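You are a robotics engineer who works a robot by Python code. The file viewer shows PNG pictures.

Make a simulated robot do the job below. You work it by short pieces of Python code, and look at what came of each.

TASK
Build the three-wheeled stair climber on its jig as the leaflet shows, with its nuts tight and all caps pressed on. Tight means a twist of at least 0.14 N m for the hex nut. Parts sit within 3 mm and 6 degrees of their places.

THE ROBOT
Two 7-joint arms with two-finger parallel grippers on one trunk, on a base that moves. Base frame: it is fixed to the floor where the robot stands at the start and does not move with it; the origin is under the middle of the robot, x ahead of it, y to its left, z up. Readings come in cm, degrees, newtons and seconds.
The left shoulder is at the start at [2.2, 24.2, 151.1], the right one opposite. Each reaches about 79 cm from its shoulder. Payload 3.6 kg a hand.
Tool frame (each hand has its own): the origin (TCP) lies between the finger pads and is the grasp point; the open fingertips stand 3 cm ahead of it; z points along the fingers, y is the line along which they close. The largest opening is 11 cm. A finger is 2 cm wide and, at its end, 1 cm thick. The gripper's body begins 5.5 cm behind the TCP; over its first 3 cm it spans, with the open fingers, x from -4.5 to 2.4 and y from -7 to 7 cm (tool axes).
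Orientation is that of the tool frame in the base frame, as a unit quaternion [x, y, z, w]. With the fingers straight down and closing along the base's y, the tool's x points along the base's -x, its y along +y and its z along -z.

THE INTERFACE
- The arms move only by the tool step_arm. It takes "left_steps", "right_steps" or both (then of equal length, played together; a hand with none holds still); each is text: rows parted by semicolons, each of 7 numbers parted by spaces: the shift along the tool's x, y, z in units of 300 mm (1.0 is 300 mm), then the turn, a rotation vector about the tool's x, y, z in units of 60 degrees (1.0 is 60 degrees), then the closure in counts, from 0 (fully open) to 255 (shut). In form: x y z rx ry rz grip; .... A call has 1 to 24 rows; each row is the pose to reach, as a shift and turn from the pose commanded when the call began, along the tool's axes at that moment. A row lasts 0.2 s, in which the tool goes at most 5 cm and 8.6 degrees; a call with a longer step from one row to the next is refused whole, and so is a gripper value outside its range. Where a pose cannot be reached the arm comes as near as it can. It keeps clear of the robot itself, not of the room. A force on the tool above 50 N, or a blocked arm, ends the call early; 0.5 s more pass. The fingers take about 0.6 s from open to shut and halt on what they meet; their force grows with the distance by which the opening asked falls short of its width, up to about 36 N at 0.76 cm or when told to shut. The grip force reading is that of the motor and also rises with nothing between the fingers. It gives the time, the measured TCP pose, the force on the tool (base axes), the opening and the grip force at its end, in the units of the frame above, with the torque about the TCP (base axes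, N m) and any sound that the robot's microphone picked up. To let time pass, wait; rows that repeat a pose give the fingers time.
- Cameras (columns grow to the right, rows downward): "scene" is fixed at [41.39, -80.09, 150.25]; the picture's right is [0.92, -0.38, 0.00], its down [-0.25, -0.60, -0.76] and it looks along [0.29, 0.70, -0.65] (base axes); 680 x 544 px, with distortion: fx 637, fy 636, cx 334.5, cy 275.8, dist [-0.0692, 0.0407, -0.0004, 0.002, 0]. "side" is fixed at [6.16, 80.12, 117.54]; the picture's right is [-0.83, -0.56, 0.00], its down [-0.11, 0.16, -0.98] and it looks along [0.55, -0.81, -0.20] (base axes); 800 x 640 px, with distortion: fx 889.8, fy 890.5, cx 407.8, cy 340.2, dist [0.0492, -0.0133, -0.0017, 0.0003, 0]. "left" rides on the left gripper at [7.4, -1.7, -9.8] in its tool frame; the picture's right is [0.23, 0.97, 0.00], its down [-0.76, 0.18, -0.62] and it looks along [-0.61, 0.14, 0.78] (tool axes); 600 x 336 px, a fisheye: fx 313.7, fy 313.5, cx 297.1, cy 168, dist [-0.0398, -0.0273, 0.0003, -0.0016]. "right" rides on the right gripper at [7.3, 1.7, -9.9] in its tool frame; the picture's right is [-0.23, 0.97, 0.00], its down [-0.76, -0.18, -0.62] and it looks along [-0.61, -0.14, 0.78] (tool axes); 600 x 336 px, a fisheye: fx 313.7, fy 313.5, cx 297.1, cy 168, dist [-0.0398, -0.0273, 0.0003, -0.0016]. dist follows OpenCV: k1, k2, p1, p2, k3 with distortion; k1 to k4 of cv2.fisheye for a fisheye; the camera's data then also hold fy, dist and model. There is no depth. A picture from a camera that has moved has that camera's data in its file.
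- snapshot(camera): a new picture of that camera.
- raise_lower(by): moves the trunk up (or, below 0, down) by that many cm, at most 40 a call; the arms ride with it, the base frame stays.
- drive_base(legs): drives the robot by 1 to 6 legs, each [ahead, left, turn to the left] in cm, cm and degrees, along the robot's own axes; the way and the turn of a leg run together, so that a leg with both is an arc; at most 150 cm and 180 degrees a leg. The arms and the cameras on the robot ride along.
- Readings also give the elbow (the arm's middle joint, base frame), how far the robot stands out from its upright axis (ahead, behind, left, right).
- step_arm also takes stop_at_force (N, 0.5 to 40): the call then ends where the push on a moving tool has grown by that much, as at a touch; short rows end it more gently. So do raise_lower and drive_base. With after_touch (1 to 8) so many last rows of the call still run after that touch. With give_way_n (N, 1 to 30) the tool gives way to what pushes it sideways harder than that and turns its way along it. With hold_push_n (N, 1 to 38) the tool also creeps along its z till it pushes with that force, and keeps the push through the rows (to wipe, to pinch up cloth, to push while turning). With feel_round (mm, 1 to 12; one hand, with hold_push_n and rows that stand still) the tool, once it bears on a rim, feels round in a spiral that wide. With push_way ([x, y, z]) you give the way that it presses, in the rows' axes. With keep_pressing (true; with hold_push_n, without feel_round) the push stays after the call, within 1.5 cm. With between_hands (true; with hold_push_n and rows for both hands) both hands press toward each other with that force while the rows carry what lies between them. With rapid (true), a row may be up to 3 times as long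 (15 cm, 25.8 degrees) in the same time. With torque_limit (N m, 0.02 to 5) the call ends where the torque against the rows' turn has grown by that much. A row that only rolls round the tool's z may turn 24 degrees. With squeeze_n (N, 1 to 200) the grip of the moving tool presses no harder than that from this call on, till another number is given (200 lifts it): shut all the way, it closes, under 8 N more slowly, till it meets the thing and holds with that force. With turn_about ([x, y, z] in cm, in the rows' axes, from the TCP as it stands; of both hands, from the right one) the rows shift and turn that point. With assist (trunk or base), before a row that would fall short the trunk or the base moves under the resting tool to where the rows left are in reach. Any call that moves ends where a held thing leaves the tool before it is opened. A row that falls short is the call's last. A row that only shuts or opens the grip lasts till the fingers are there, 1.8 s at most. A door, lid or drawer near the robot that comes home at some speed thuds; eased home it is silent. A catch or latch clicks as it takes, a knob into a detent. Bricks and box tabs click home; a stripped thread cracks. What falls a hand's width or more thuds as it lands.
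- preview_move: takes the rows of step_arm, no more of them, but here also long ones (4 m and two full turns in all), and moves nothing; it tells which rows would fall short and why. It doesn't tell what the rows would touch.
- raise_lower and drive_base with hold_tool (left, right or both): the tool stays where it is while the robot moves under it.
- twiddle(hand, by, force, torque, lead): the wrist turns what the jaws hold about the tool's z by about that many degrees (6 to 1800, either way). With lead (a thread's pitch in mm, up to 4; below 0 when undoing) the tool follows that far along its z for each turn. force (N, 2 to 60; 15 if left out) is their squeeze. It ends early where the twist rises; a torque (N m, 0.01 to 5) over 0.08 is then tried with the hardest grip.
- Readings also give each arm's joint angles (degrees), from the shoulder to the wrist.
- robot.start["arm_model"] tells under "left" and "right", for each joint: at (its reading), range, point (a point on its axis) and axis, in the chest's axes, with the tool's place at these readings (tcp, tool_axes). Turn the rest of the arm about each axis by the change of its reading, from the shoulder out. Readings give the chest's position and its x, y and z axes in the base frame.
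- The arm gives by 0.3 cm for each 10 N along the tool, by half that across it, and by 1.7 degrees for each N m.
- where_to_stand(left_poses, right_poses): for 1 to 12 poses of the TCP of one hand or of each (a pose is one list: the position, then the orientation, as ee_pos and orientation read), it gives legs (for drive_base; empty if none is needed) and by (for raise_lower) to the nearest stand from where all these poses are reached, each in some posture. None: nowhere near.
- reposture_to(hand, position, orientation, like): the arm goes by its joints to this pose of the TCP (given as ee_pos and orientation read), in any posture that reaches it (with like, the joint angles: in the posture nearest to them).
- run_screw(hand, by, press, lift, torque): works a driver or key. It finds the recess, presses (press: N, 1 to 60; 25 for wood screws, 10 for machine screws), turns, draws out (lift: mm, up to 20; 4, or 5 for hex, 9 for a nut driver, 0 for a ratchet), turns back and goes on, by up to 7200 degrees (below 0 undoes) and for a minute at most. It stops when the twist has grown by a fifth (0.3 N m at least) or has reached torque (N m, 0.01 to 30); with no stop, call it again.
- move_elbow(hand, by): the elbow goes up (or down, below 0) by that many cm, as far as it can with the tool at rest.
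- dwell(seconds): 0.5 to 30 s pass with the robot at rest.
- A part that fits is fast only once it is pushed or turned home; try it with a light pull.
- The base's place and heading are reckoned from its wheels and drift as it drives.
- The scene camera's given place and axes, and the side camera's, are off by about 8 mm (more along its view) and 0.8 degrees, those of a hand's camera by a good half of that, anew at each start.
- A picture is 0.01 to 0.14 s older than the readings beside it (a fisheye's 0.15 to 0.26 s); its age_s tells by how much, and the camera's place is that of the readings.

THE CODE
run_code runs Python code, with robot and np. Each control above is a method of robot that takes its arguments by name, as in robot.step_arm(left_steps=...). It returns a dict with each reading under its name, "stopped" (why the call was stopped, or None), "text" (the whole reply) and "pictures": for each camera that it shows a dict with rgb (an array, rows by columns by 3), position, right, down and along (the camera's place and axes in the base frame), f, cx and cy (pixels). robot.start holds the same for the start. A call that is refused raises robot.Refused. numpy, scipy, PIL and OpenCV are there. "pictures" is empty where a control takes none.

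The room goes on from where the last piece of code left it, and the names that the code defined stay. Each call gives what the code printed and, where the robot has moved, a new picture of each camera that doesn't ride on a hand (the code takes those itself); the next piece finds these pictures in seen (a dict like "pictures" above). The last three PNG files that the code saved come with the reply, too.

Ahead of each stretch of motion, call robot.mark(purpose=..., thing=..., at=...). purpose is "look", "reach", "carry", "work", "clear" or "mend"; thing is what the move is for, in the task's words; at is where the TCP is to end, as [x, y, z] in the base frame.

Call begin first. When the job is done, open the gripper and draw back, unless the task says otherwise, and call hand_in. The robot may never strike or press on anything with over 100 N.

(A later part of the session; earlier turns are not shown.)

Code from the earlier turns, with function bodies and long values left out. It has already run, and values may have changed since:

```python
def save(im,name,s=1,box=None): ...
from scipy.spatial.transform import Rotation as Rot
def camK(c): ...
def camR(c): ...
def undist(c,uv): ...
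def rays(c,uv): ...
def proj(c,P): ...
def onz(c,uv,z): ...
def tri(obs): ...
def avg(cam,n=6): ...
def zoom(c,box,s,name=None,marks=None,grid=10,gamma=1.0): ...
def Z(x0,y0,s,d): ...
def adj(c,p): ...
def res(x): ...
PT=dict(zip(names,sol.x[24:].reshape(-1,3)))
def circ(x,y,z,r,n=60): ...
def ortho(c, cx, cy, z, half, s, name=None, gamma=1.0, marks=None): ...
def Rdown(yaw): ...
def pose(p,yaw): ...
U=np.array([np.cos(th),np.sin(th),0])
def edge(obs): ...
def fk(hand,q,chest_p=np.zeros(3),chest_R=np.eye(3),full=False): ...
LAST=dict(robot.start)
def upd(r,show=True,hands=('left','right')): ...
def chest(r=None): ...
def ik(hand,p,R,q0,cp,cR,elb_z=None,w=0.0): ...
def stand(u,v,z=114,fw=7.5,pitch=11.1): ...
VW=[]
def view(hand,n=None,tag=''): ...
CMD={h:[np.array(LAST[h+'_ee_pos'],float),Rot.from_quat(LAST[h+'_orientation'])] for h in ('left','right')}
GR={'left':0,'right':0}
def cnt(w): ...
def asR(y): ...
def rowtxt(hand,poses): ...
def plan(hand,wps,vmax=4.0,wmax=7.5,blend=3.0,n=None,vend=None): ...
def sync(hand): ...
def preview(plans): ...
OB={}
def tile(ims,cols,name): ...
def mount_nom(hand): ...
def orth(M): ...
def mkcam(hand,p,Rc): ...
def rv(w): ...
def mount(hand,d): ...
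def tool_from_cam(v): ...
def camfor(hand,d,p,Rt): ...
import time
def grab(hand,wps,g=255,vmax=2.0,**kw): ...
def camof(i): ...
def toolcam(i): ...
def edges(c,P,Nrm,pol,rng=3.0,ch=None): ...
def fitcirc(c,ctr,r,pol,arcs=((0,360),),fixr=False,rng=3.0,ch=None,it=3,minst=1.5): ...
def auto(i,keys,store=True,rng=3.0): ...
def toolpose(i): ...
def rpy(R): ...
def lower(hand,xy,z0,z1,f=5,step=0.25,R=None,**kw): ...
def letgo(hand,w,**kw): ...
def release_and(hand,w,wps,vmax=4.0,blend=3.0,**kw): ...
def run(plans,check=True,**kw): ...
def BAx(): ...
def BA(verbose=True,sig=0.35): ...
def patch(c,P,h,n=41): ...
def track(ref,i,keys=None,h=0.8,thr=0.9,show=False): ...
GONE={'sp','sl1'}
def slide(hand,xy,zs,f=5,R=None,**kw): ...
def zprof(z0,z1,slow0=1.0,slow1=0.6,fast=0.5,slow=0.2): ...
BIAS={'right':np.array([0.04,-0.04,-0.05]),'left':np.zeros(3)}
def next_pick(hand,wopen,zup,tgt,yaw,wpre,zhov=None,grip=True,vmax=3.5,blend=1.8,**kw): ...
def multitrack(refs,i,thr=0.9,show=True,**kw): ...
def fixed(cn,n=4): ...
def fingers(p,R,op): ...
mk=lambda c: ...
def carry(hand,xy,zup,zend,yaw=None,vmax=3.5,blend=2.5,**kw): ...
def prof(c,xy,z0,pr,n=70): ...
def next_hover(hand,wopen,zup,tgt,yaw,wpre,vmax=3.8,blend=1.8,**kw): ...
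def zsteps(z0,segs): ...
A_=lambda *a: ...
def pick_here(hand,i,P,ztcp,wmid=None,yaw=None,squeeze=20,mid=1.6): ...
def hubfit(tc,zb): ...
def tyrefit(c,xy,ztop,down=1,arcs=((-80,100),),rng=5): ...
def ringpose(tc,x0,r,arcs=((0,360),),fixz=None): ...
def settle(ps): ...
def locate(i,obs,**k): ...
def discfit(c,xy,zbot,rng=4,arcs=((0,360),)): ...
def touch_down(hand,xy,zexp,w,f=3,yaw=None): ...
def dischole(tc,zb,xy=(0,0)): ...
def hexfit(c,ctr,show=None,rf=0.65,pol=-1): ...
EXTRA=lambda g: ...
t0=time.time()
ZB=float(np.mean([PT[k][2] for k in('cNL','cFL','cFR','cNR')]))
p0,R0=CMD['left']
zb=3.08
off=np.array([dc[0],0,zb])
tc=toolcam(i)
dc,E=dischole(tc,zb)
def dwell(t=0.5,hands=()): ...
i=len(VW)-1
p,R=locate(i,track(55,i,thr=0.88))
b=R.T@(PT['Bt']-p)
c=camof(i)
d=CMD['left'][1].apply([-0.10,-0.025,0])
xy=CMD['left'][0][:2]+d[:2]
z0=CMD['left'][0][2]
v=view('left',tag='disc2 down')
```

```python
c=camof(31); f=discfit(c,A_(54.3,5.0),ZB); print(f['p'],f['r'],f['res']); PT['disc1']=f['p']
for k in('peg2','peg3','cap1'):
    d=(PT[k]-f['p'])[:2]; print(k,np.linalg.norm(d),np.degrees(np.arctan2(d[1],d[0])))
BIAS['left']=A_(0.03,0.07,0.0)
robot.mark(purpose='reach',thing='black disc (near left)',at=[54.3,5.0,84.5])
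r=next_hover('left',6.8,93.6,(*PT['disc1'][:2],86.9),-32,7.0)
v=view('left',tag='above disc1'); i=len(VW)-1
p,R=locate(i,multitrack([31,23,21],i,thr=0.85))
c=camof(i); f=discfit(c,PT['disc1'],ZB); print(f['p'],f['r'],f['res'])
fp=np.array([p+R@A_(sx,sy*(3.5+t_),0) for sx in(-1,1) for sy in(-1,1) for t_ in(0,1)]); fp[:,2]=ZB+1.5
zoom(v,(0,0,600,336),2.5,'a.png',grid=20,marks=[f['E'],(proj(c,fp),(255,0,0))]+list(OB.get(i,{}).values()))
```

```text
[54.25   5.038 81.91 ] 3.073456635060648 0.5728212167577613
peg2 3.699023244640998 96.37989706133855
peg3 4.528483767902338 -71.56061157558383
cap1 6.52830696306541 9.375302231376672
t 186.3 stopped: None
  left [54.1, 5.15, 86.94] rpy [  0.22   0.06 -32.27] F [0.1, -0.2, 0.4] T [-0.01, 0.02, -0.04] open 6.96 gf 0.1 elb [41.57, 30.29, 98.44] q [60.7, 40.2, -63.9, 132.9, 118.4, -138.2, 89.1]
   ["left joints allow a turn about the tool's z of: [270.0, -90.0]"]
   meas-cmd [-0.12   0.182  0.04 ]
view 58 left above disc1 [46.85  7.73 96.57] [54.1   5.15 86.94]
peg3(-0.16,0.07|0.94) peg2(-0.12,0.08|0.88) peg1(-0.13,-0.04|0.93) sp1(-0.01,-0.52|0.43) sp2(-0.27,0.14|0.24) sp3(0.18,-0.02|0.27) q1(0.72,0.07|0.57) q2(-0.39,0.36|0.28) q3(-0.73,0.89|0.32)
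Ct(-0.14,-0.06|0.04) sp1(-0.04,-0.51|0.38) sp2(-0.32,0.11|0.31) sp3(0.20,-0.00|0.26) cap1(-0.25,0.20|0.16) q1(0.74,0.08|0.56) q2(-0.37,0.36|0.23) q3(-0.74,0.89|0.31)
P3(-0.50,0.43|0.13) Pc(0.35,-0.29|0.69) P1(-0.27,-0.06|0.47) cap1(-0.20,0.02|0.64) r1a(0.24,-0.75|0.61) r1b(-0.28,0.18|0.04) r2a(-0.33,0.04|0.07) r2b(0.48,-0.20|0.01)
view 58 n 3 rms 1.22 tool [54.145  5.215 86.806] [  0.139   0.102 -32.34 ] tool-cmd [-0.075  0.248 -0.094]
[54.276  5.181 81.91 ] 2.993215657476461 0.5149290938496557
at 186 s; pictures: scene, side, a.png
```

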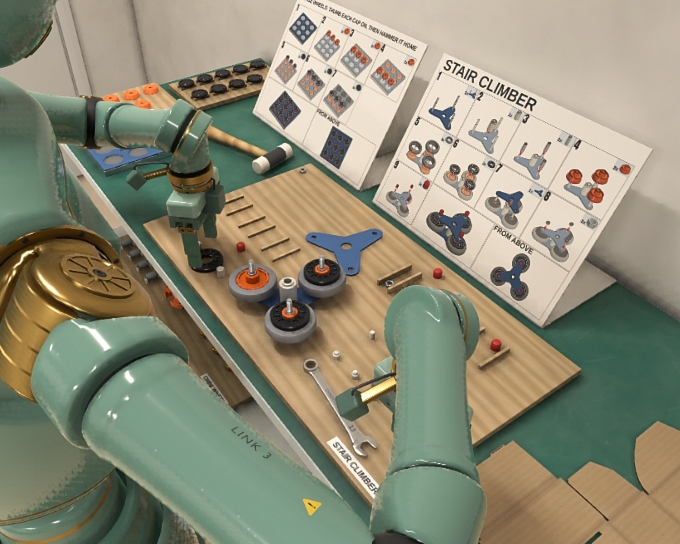

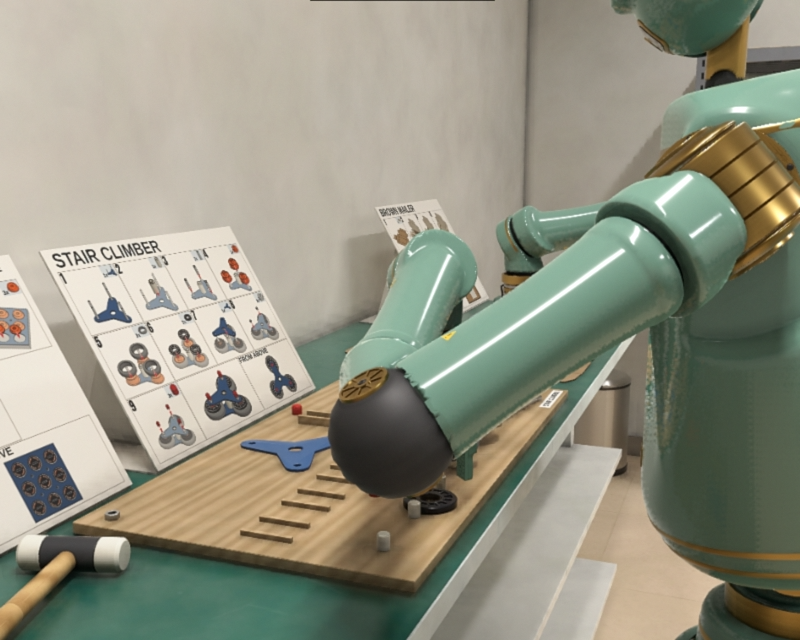

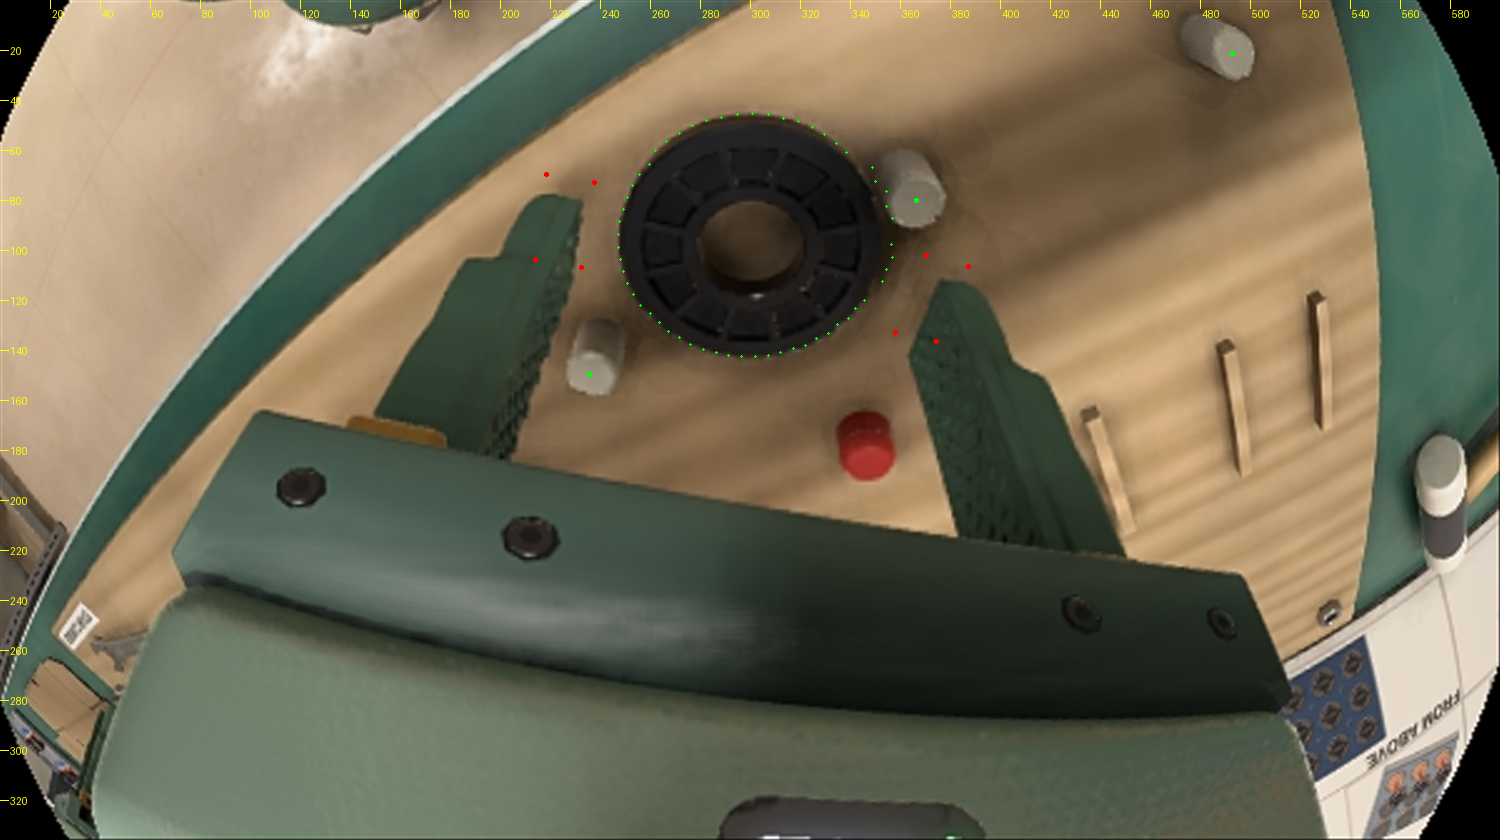

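```python
g=fitcirc(c,(*f['p'][:2],ZB+.6),1.13,-1,arcs=((70,230),),rng=4,fixr=True); g2=fitcirc(c,(*f['p'][:2],ZB+.05),1.13,-1,arcs=((-90,30),),rng=4,fixr=True); print(g['p'],g2['p'])
ctr=(g['p']+g2['p'])/2; assert np.linalg.norm(ctr[:2]-f['p'][:2])<0.25
xy=CMD['left'][0][:2]+(ctr-p)[:2]
r=touch_down('left',xy,ZB+3.0,6.6)
assert 84.3<LAST['left_ee_pos'][2]<84.7
p0,R0=CMD['left']
r=run({'left':[(p0,R0,255)]},squeeze_n=30)
v=view('left',tag='disc1 gripped'); i=len(VW)-1; zb=3.08
tc=toolcam(i); dc,E=dischole(tc,zb); print(dc)
assert 5.3<LAST['left_opening']<6.0
off=np.array([dc[0],0,zb]); BIAS['left']=A_(0.03,0.12,0)
xy=(PT['At']-Rdown(-32).apply(off)-BIAS['left'])[:2]
robot.mark(purpose='carry',thing='black disc (near left)',at=[xy[0],xy[1],88.5])
def settle(ps):
    a,b=ps[-2],ps[-1]
    mid=(b[0]+(a[0]-b[0])*0.2,b[1]*Rot.from_rotvec((b[1].inv()*a[1]).as_rotvec()*0.2),b[2])
    return (ps[:-1]+[mid,b,b,b])[-24:] if len(ps)<=21 else ps[:-1]+[mid,b,b]
r=carry('left',xy,93.8,87.15+zb)
v=view('left',tag='disc1 near A'); i=len(VW)-1
p,R=locate(i,multitrack([31,55,58],i,thr=0.88,show=False)); b=R.T@(PT['At']-p); print('At in tool',b,off)
tc=toolcam(i); dc,E=dischole(tc,zb)
c=camof(i); zoom(v,(250,70,355,175),8,'b.png',marks=[(proj(c,circ(*PT['At'],0.3)),(255,0,0)),proj(c,circ(PT['At'][0],PT['At'][1],PT['O'][2]+4,0.62))],gamma=0.6)
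zoom(v,(0,0,600,336),2.5,'a.png',grid=20,marks=list(OB.get(i,{}).values()))
```

```text
[54.31   5.102 82.01 ] [54.288  5.119 81.46 ]
t 188.9 stopped: stopped in row 10 (left hand): the force on the tool changed by as much as was asked; the commanded pose now lies on the row's line, as far along as the tool got
  left [54.39, 5.04, 84.54] rpy [  0.08   0.14 -32.41] F [-1.0, -0.1, 1.5] T [-0.05, 0.04, -0.05] open 6.56 gf 0.1 elb [40.47, 29.31, 96.37] q [54.8, 38.7, -62.1, 130.6, 112.6, -138.3, 85.5]
   ["left joints allow a turn about the tool's z of: [270.0, -90.0]", "stopped in row 10 (left hand): the force on the tool changed by as much as was asked; the commanded pose now lies on the row's line, as far along as the tool got"]
   meas-cmd [0.016 0.177 0.48 ]
t 189.7 stopped: None
  left [54.43, 5.07, 84.54] rpy [ -0.03   0.11 -32.41] F [-1.0, 0.4, 1.5] T [0.05, -0.05, 0.0] open 5.67 gf 27.3 elb [40.47, 28.92, 95.99] q [54.9, 38.7, -62.1, 130.4, 112.7, -138.3, 85.3]
   ["left joints allow a turn about the tool's z of: [270.0, -90.0]"]
   meas-cmd [0.056 0.207 0.045]
view 59 left disc1 gripped [47.35  7.5  94.24] [54.43  5.07 84.54]
   hole near (array([0.189, 0.035, 2.48 ]), np.float64(0.54))
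   rim near (array([ 0.25 , -0.019,  3.03 ]), np.float64(0.16))
   rim far (array([0.018, 0.027, 2.53 ]), np.float64(0.15))
   hole far (array([0.102, 0.029, 3.03 ]), np.float64(0.13))
[0.145 0.028]
t 192.4 stopped: None
  left [59.17, -6.5, 90.4] rpy [  0.11   0.03 -32.41] F [0.4, -0.5, 0.2] T [-0.01, 0.0, -0.05] open 5.67 gf 27.5 elb [51.41, 20.51, 101.57] q [75.6, 16.9, -73.5, 116.6, 123.6, -138.0, 100.3]
   ["left joints allow a turn about the tool's z of: [290.0, -80.0]"]
   meas-cmd [-0.196  0.059  0.17 ]
view 60 left disc1 near A [52.05 -3.85 99.97] [59.17 -6.5  90.4 ]
view 60 no landmarks; tool [59.258 -6.342 90.134]
At in tool [-0.023 -0.011  1.25 ] [0.145 0.    3.08 ]
   hole near (array([ 0.166, -0.008,  2.48 ]), np.float64(0.45))
   rim near (array([0.056, 0.087, 3.03 ]), np.float64(0.3))
   rim far (array([0.017, 0.022, 2.53 ]), np.float64(0.37))
   hole far (array([ 0.138, -0.063,  3.03 ]), np.float64(0.25))
at 192 s; pictures: scene, side, b.png, a.png
```

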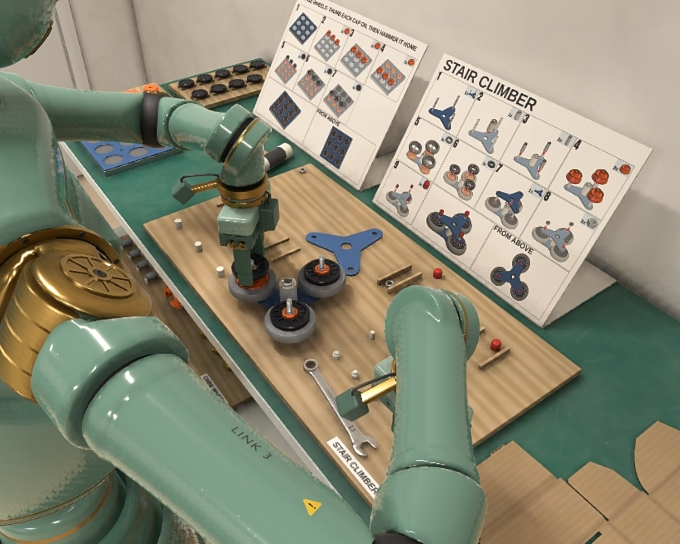

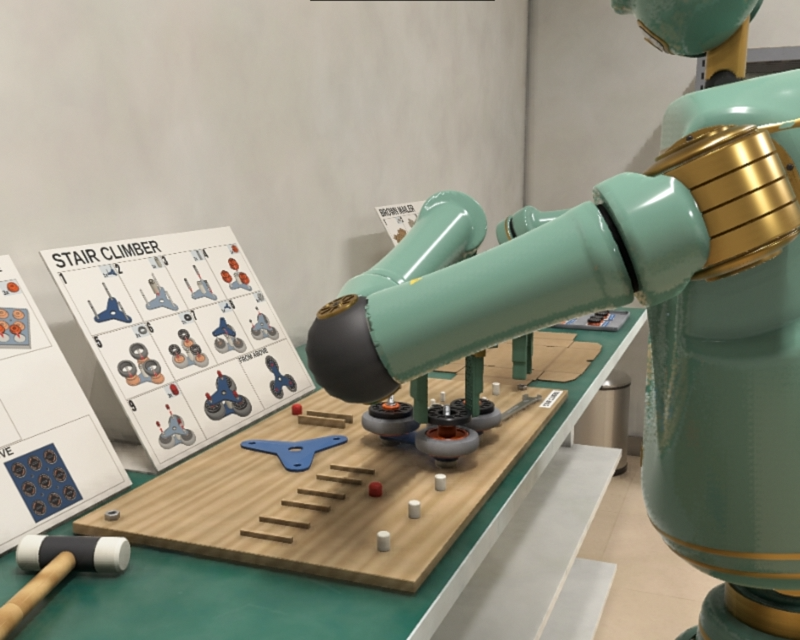

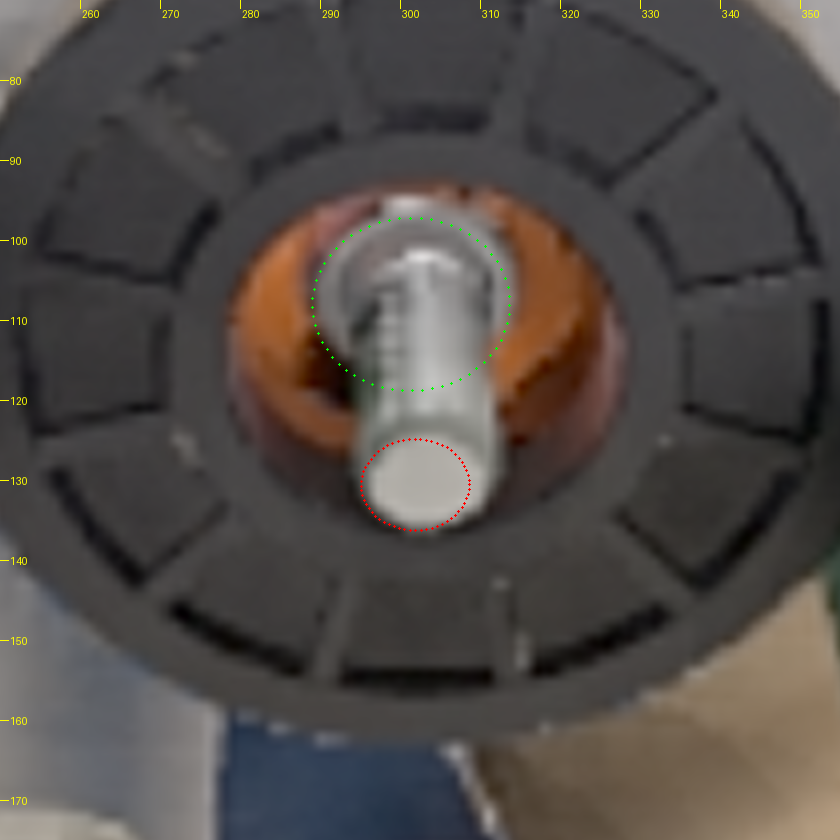

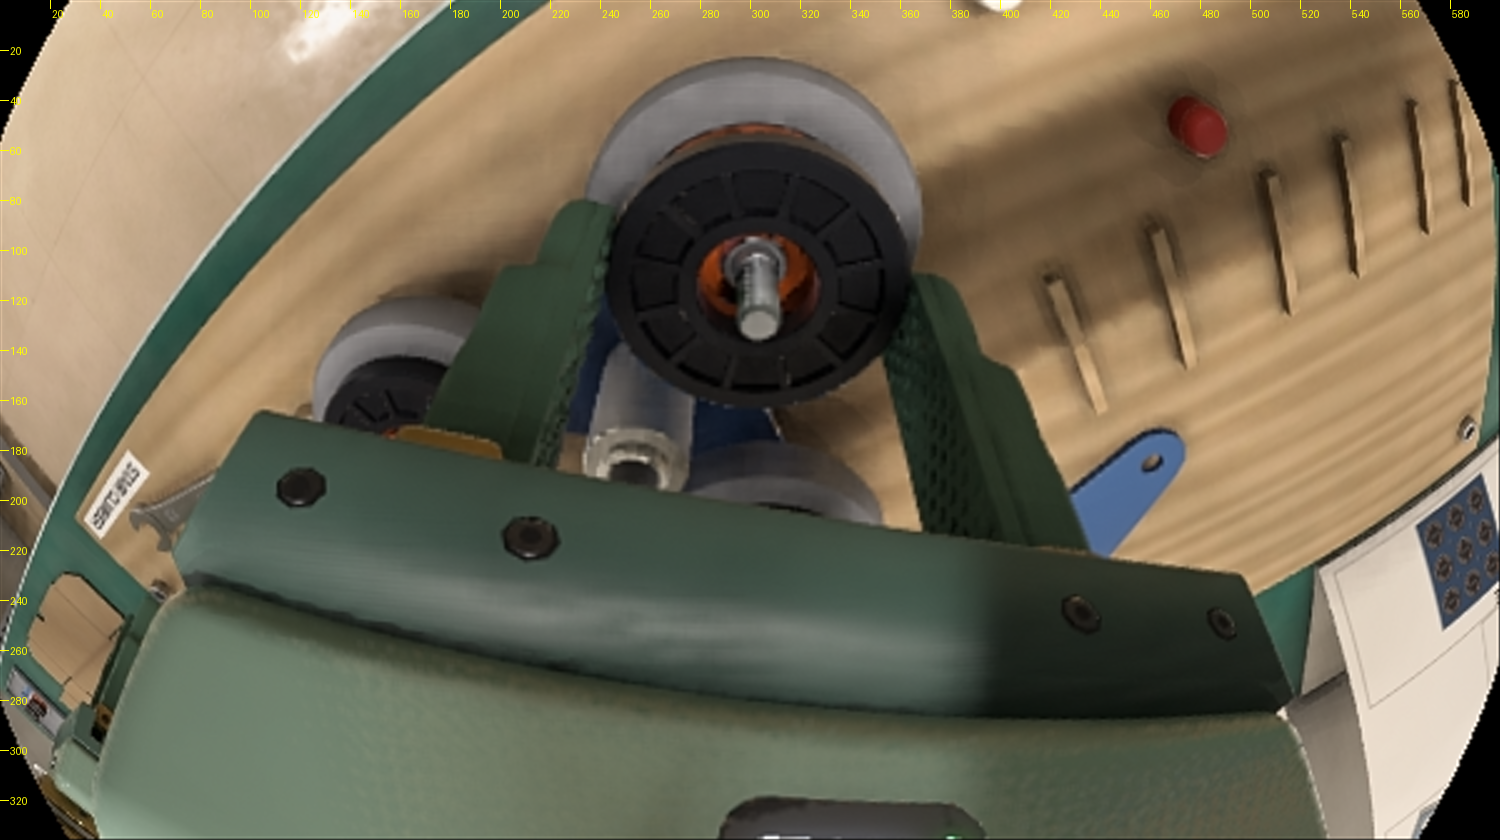

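```python
print({h:(np.round(CMD[h][0],2),np.round(CMD[h][1].as_euler('ZYX',degrees=True),1)) for h in CMD}, GR, BIAS)
```

```text
{'left': (array([59.37, -6.56, 90.23]), array([148.,   0., 180.])), 'right': (array([ 67.71, -43.04,  86.6 ]), array([-165.5,    0. ,  180. ]))} {'left': 255, 'right': 185} {'right': array([ 0.04, -0.06,  0.  ]), 'left': array([0.03, 0.12, 0.  ])}
at 192 s; pictures: none, as the robot has not moved
```

```python
print({k:np.round(v,2).tolist() for k,v in PT.items()})
print(GONE)
v=VW[60]
from PIL import Image
Image.fromarray(np.clip(v['rgb'],0,255).astype(np.uint8)).resize((1500,840),Image.BICUBIC).save('v60.png')
```

```text
{'Ab': [59.27, -6.38, 82.77], 'At': [59.27, -6.36, 88.88], 'Bb': [69.51, -9.5, 82.79], 'Bt': [69.5, -9.5, 88.89], 'Cb': [61.66, -16.8, 82.76], 'Ct': [61.67, -16.78, 88.87], 'O': [63.48, -10.89, 82.75], 'P1': [73.37, 4.24, 81.78], 'P2': [83.63, 1.14, 81.8], 'P3': [75.82, -6.2, 81.79], 'Pc': [77.62, -0.29, 81.77], 'cFL': [81.86, 28.65, 81.41], 'cFR': [97.45, -38.36, 81.4], 'cNL': [45.96, 20.52, 81.42], 'cNR': [61.54, -46.68, 81.4], 'hub1': [59.8, 15.24, 85.25], 'hub2': [73.66, 10.41, 85.26], 'hub3': [89.23, -35.98, 85.26], 'l1': [63.49, -45.26, 81.44], 'l2': [61.94, -45.63, 81.42], 'l3': [61.16, -35.43, 81.42], 'l4': [59.6, -35.83, 81.42], 'nut1': [79.24, 25.92, 82.02], 'nut2': [80.13, -12.05, 82.04], 'nut3': [67.73, -43.08, 82.0], 'peg1': [52.0, 16.69, 82.95], 'peg2': [53.84, 8.71, 82.95], 'peg3': [55.68, 0.74, 82.95], 'sl1': [72.6, -21.58, 85.39], 'sl2': [73.63, -25.96, 85.39], 'sl3': [74.62, -30.35, 85.38], 'sp': [69.73, -38.14, 86.17], 'sp1': [66.31, -22.99, 82.42], 'sp2': [67.29, -27.34, 82.4], 'sp3': [68.3, -31.78, 82.44], 'spT': [63.46, -10.9, 87.09], 'tyre1': [72.59, 20.95, 83.02], 'tyre2': [79.9, -21.59, 82.97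], 'tyre3': [74.13, -34.67, 82.97], 'disc1': [54.25, 5.04, 81.91], 'disc2': [81.7, 12.98, 82.02], 'disc3': [89.13, -22.7, 82.02], 'cap3': [88.21, -30.21, 82.59], 'cap2': [88.26, -13.11, 82.59], 'cap1': [60.69, 6.1, 82.61], 'r1a': [64.56, 0.96, 81.98], 'r1b': [69.97, 2.19, 82.01], 'r2a': [63.75, 4.45, 81.99], 'r2b': [69.15, 5.68, 82.01], 'q1': [72.56, -21.58, 82.78], 'q2': [73.58, -25.95, 82.77], 'q3': [74.59, -30.34, 82.78], 'qs': [69.71, -38.06, 83.24]}
{'sl3', 'hub3', 'hub1', 'sp', 'hub2', 'sl2', 'sl1'}
at 192 s; pictures: v60.png
```

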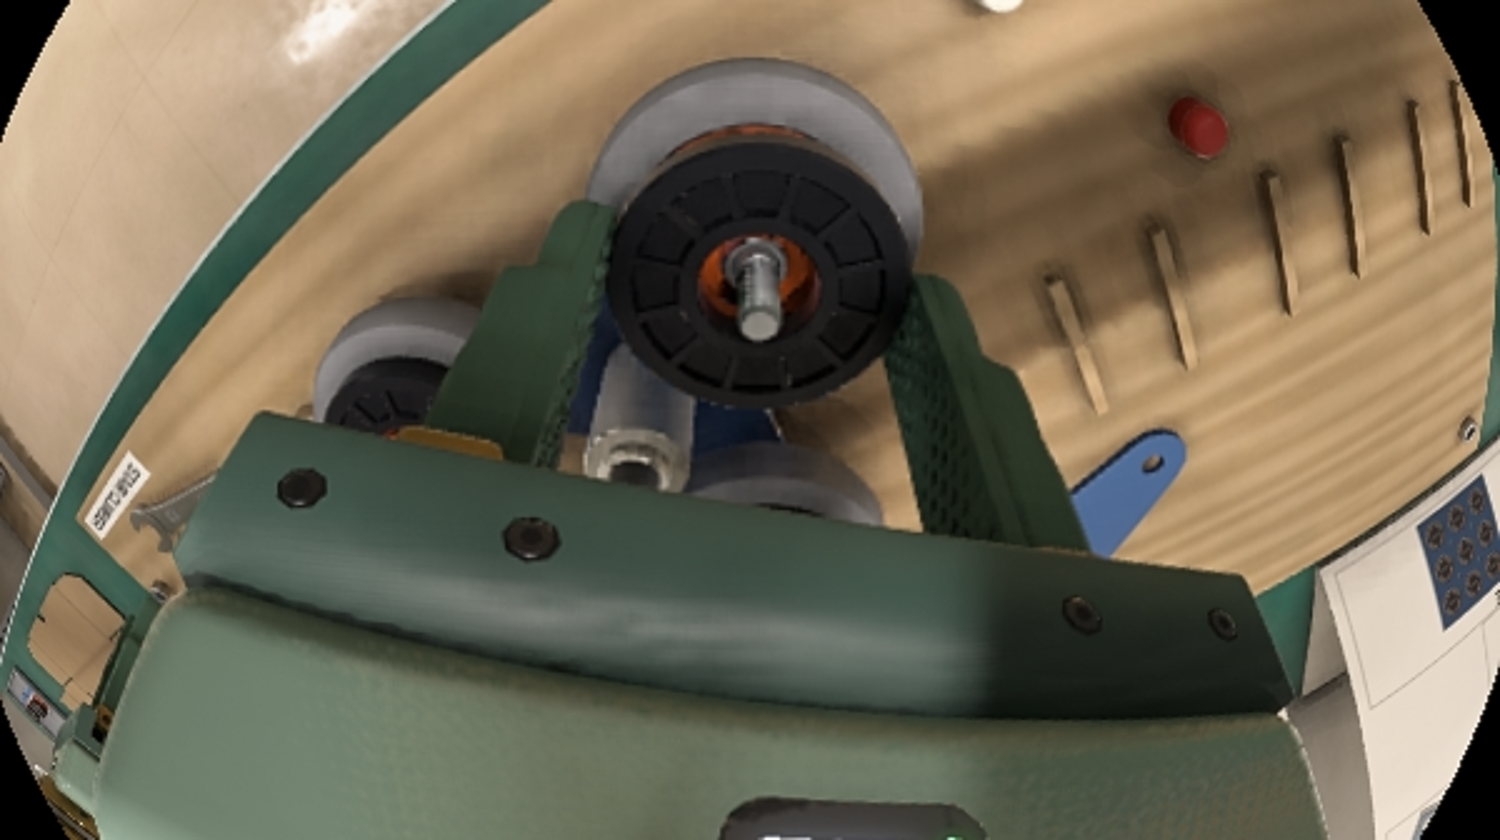

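```python
def px(x,y,s=2.5): return np.array([(x+.5)/s-.5,(y+.5)/s-.5])
obs={'cap1':px(1205,135),'P1':px(1153,463),'nut1':px(1469,432),'r1a':px(1055,279),'r1b':px(1100,412),'r2a':px(1158,229),'r2b':px(1191,366),'At':px(761,325)}
p,R=locate(60,obs)
c=camof(60)
for k in obs: print(k,np.round(proj(c,PT[k])[0]-obs[k],2))
print('bolt in tool',R.T@(PT['At']-p), R.T@(A_(*PT['At'][:2],86.75)-p))
tc=toolcam(60)
xy,E=dischole(tc,3.08,(0.14,0.02)); print(xy)
zoom(c,(230,40,380,175),7,'a.png',marks=[E,(proj(c,[PT['At'],A_(*PT['At'][:2],86.75)]),(255,0,0))])
```

```text
view 60 n 8 rms 1.60 tool [59.28  -6.44  90.153] [  0.078  -0.029 -32.393] tool-cmd [-0.085  0.119 -0.077]
cap1 [ 0.6  -0.02]
P1 [-0.74 -0.19]
nut1 [-0.2  -0.31]
r1a [-0.02  0.98]
r1b [ 1.01 -0.31]
r2a [-0.37  1.2 ]
r2b [0.33 0.32]
At [-0.24 -0.25]
bolt in tool [0.049 0.06  1.269] [0.05  0.057 3.403]
   hole near (array([ 0.169, -0.006,  2.48 ]), np.float64(0.36))
   rim near (array([0.055, 0.09 , 3.03 ]), np.float64(0.29))
   rim far (array([ 0.044, -0.005,  2.53 ]), np.float64(0.24))
   hole far (array([ 0.136, -0.059,  3.03 ]), np.float64(0.31))
[ 0.096 -0.005]
at 192 s; pictures: a.png
```

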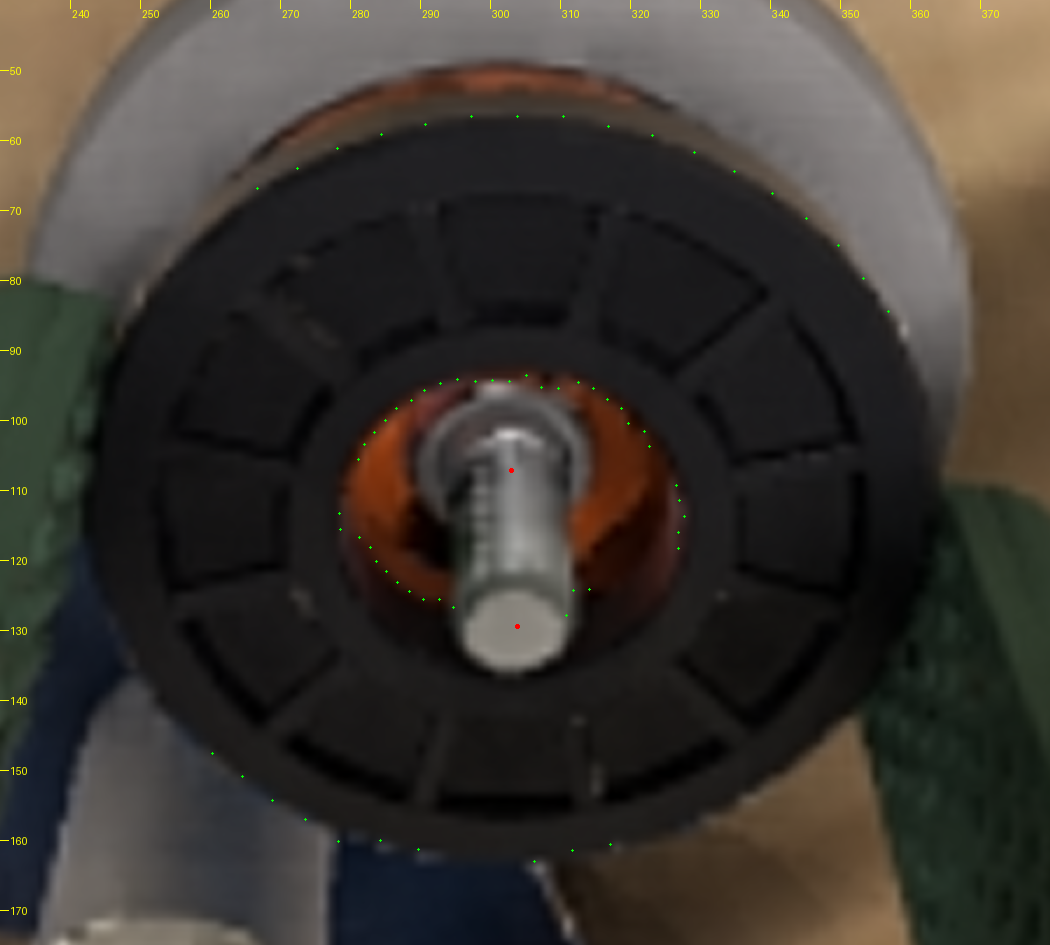

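```python
p0,R0=CMD['left']
xy=(p0+R0.apply([-0.16,0,0]))[:2]
robot.mark(purpose='work',thing='black disc',at=[xy[0],xy[1],88.4])
r=slide('left',xy,zsteps(p0[2],[(89.2,.15),(88.8,.2),(88.0,.15)]),f=11)
print(r['text'])
```

```text
t 195.6 stopped: None
  left [59.42, -6.51, 88.55] rpy [  0.11   0.03 -32.41] F [-0.4, 1.4, 9.0] T [0.02, 0.03, -0.02] open 5.67 gf 27.7 elb [50.96, 19.81, 99.48] q [71.7, 16.3, -72.8, 115.3, 120.3, -139.2, 98.8]
   ["left joints allow a turn about the tool's z of: [280.0, -80.0]", 'heard: snap']
   meas-cmd [-0.081  0.134  0.55 ]
time_s: 195.6
left_ee_pos: [59.42, -6.51, 88.55]
left_orientation: [0.279, 0.96, 0.001, 0.0]
left_force: [-0.4, 1.4, 9.0]
left_torque: [0.02, 0.03, -0.02]
left_opening: 5.67
left_grip_force: 27.7
left_joint angles: [71.7, 16.3, -72.8, 115.3, 120.3, -139.2, 98.8]
left_elbow: [50.96, 19.81, 99.48]
right_ee_pos: [67.73, -43.21, 86.64]
right_orientation: [-0.125, 0.992, 0.0, -0.001]
right_force: [-0.1, -0.6, -0.7]
right_torque: [-0.01, 0.02, 0.03]
right_opening: 3.04
right_grip_force: 0.0
right_joint angles: [64.8, 78.1, -67.2, 126.6, 108.1, -101.4, 77.8]
right_elbow: [51.36, -66.53, 109.3]
left joints allow a turn about the tool's z of: [280.0, -80.0]
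trunk travel left (down, up): [-25.5, 50.8]
robot x, y, heading: [22.65, -17.67, 13.0]
stands out: [44.6, 32.2, 36.6, 61.1]
chest position: [29.31, -16.15, 114.22]
chest axes: [[0.9564, 0.221, -0.1908], [-0.2251, 0.9743, -0.0001], [0.1859, 0.043, 0.9816]]
heard: snap
at 196 s; pictures: scene, side
```

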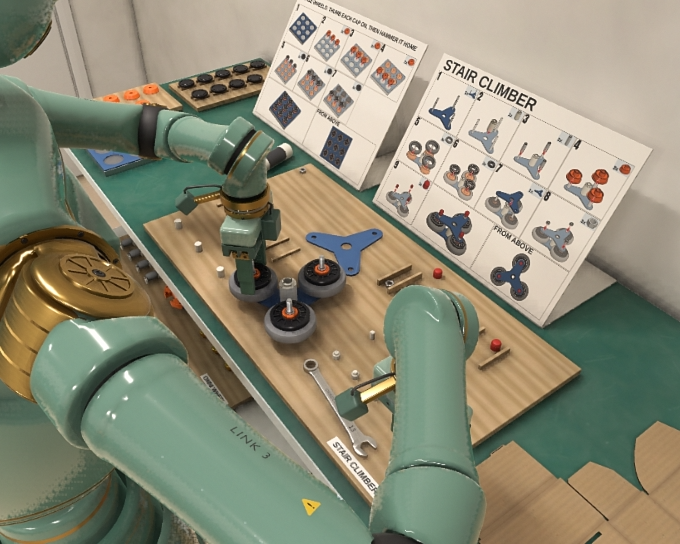

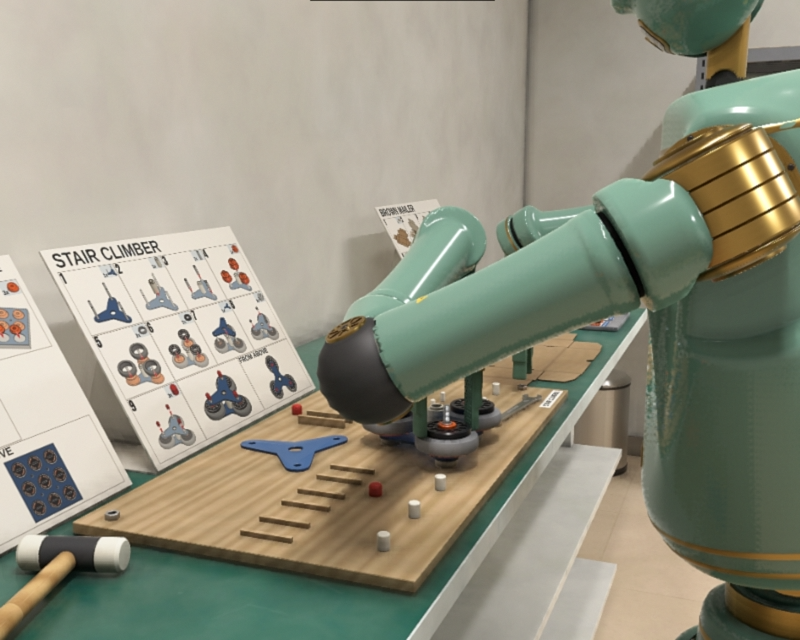

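```python
cs=fixed('scene',8); cd=fixed('side',8)
pl=[PT[k] for k in('P1','P2','P3','Pc')]
a=ortho(cs,78,-0.3,81.8,9,40,marks=[np.array(pl)]); b=ortho(cd,78,-0.3,81.8,9,40,marks=[np.array(pl)])
tile([a,b],2,'a.png')
v=view('left',tag='disc1 down')
tile([zoom(camof(61),(200,20,420,200),3.3,gamma=0.7),zoom(cd,(380,380,520,480),5.2,gamma=0.7)],2,'b.png')
zoom(cs,(380,60,660,330),4,'c.png')
```

```text
view 61 left disc1 down [52.2  -4.13 98.31] [59.42 -6.51 88.55]
at 196 s; pictures: a.png, b.png, c.png
```

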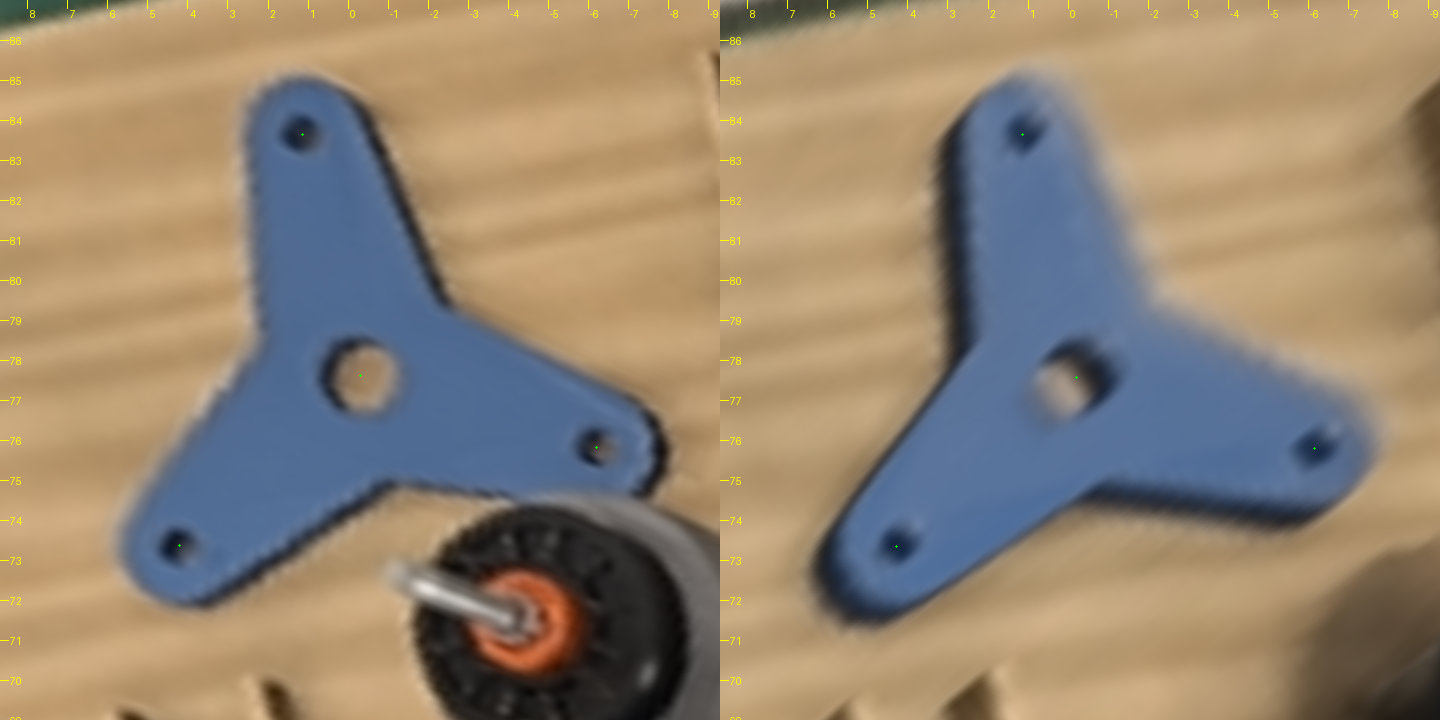

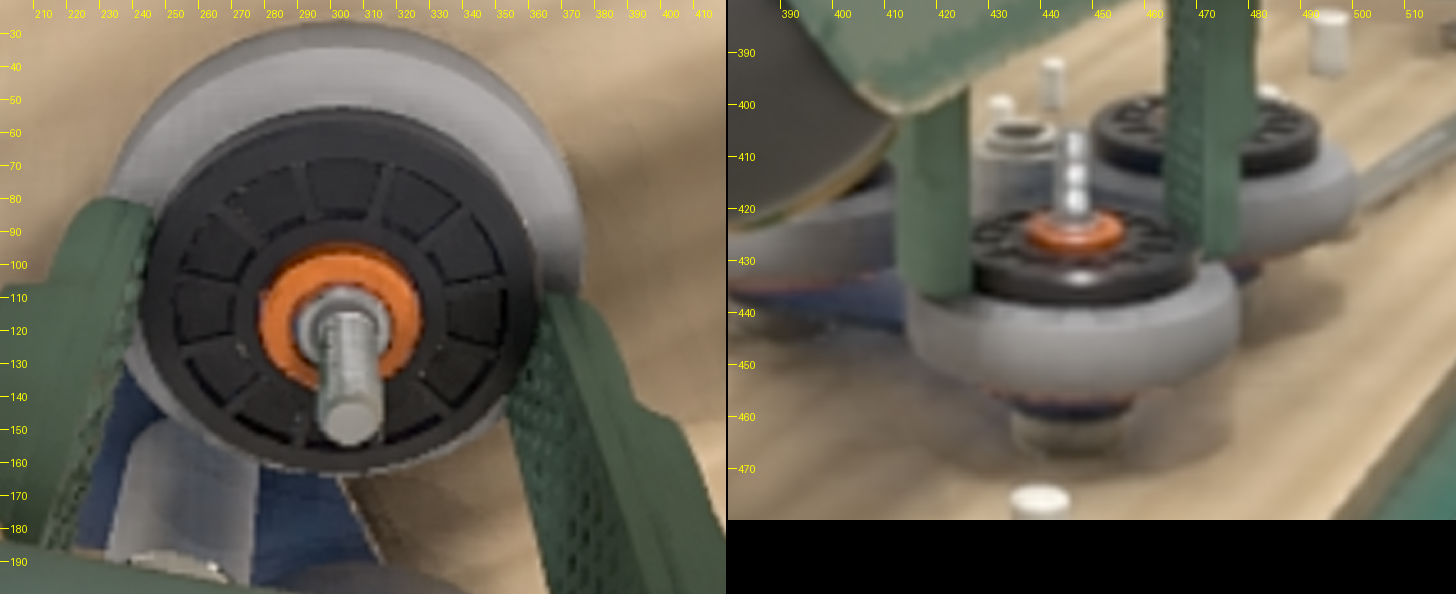

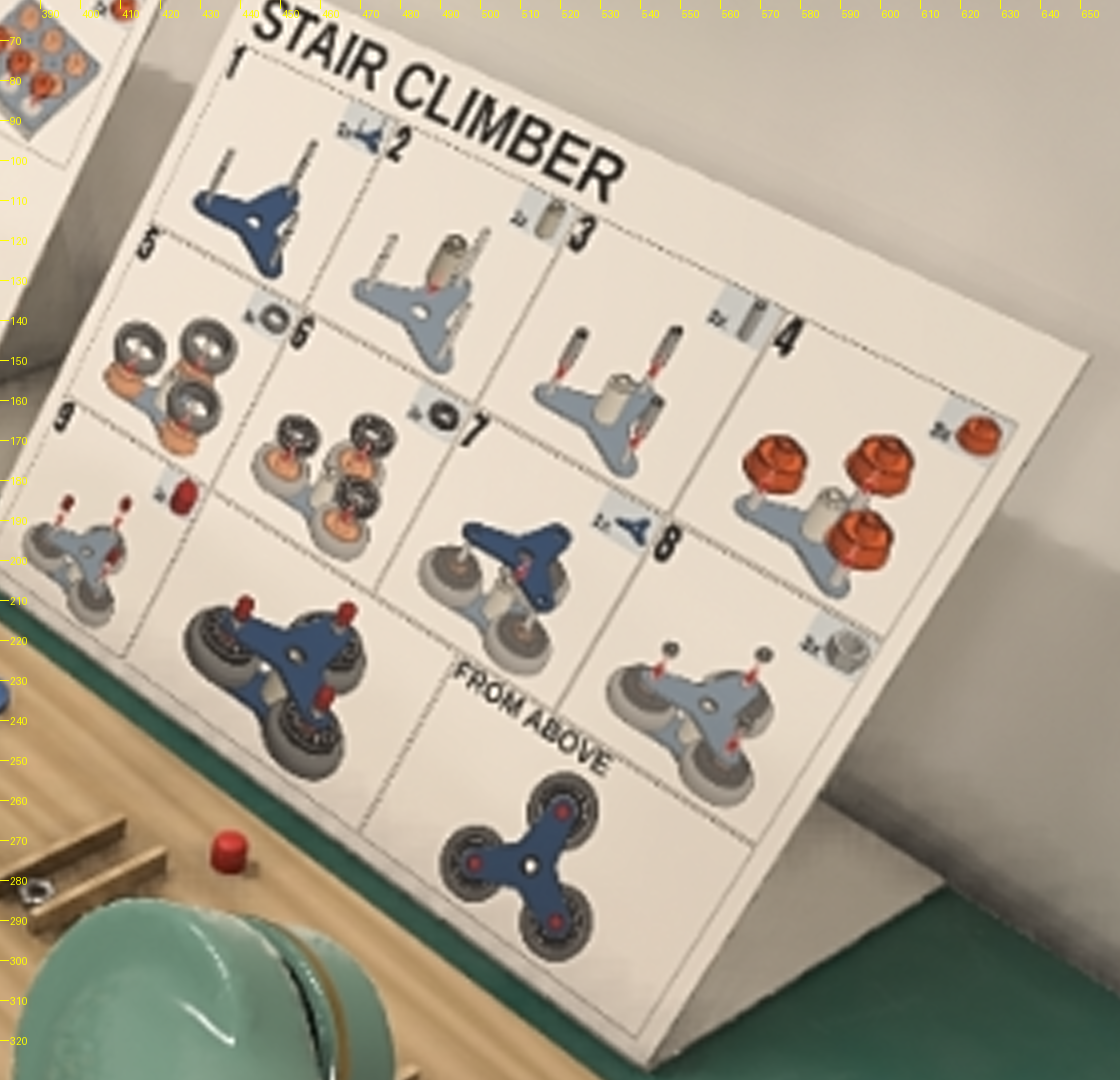

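```python
GONE|={'disc1','disc2','disc3','tyre1','tyre2','tyre3'}
G=PT['Pc']+2.45*U; print(G)
robot.mark(purpose='reach',thing='blue top plate',at=[G[0],G[1],84.5])
CMD['left'][0][2]=88.45
r=next_hover('left',7.2,93.4,(G[0],G[1],86.8),13.0,6.8)
v=view('left',tag='above plate')
c=camof(62)
zoom(c,(0,0,600,336),2.5,'a.png',marks=[proj(c,[PT[k] for k in('P1','P2','P3','Pc','nut1','nut2','cap2','r1a','r1b','r2a','r2b')])],grid=50)
```

```text
[80.009  0.258 81.772]
t 200.1 stopped: None
  left [79.89, 0.2, 86.45] rpy [ 0.11 -0.01 12.97] F [-0.3, 0.6, -0.5] T [-0.01, 0.0, 0.01] open 6.88 gf 0.1 elb [54.69, 13.95, 102.65] q [77.5, 3.6, -61.1, 58.6, 97.6, -122.4, 88.4]
   ["left joints allow a turn about the tool's z of: [260.0, -80.0]"]
   meas-cmd [-0.089  0.062 -0.35 ]
view 62 left above plate [73.04 -3.13 96.24] [79.89  0.2  86.45]
at 200 s; pictures: scene, side, a.png
```

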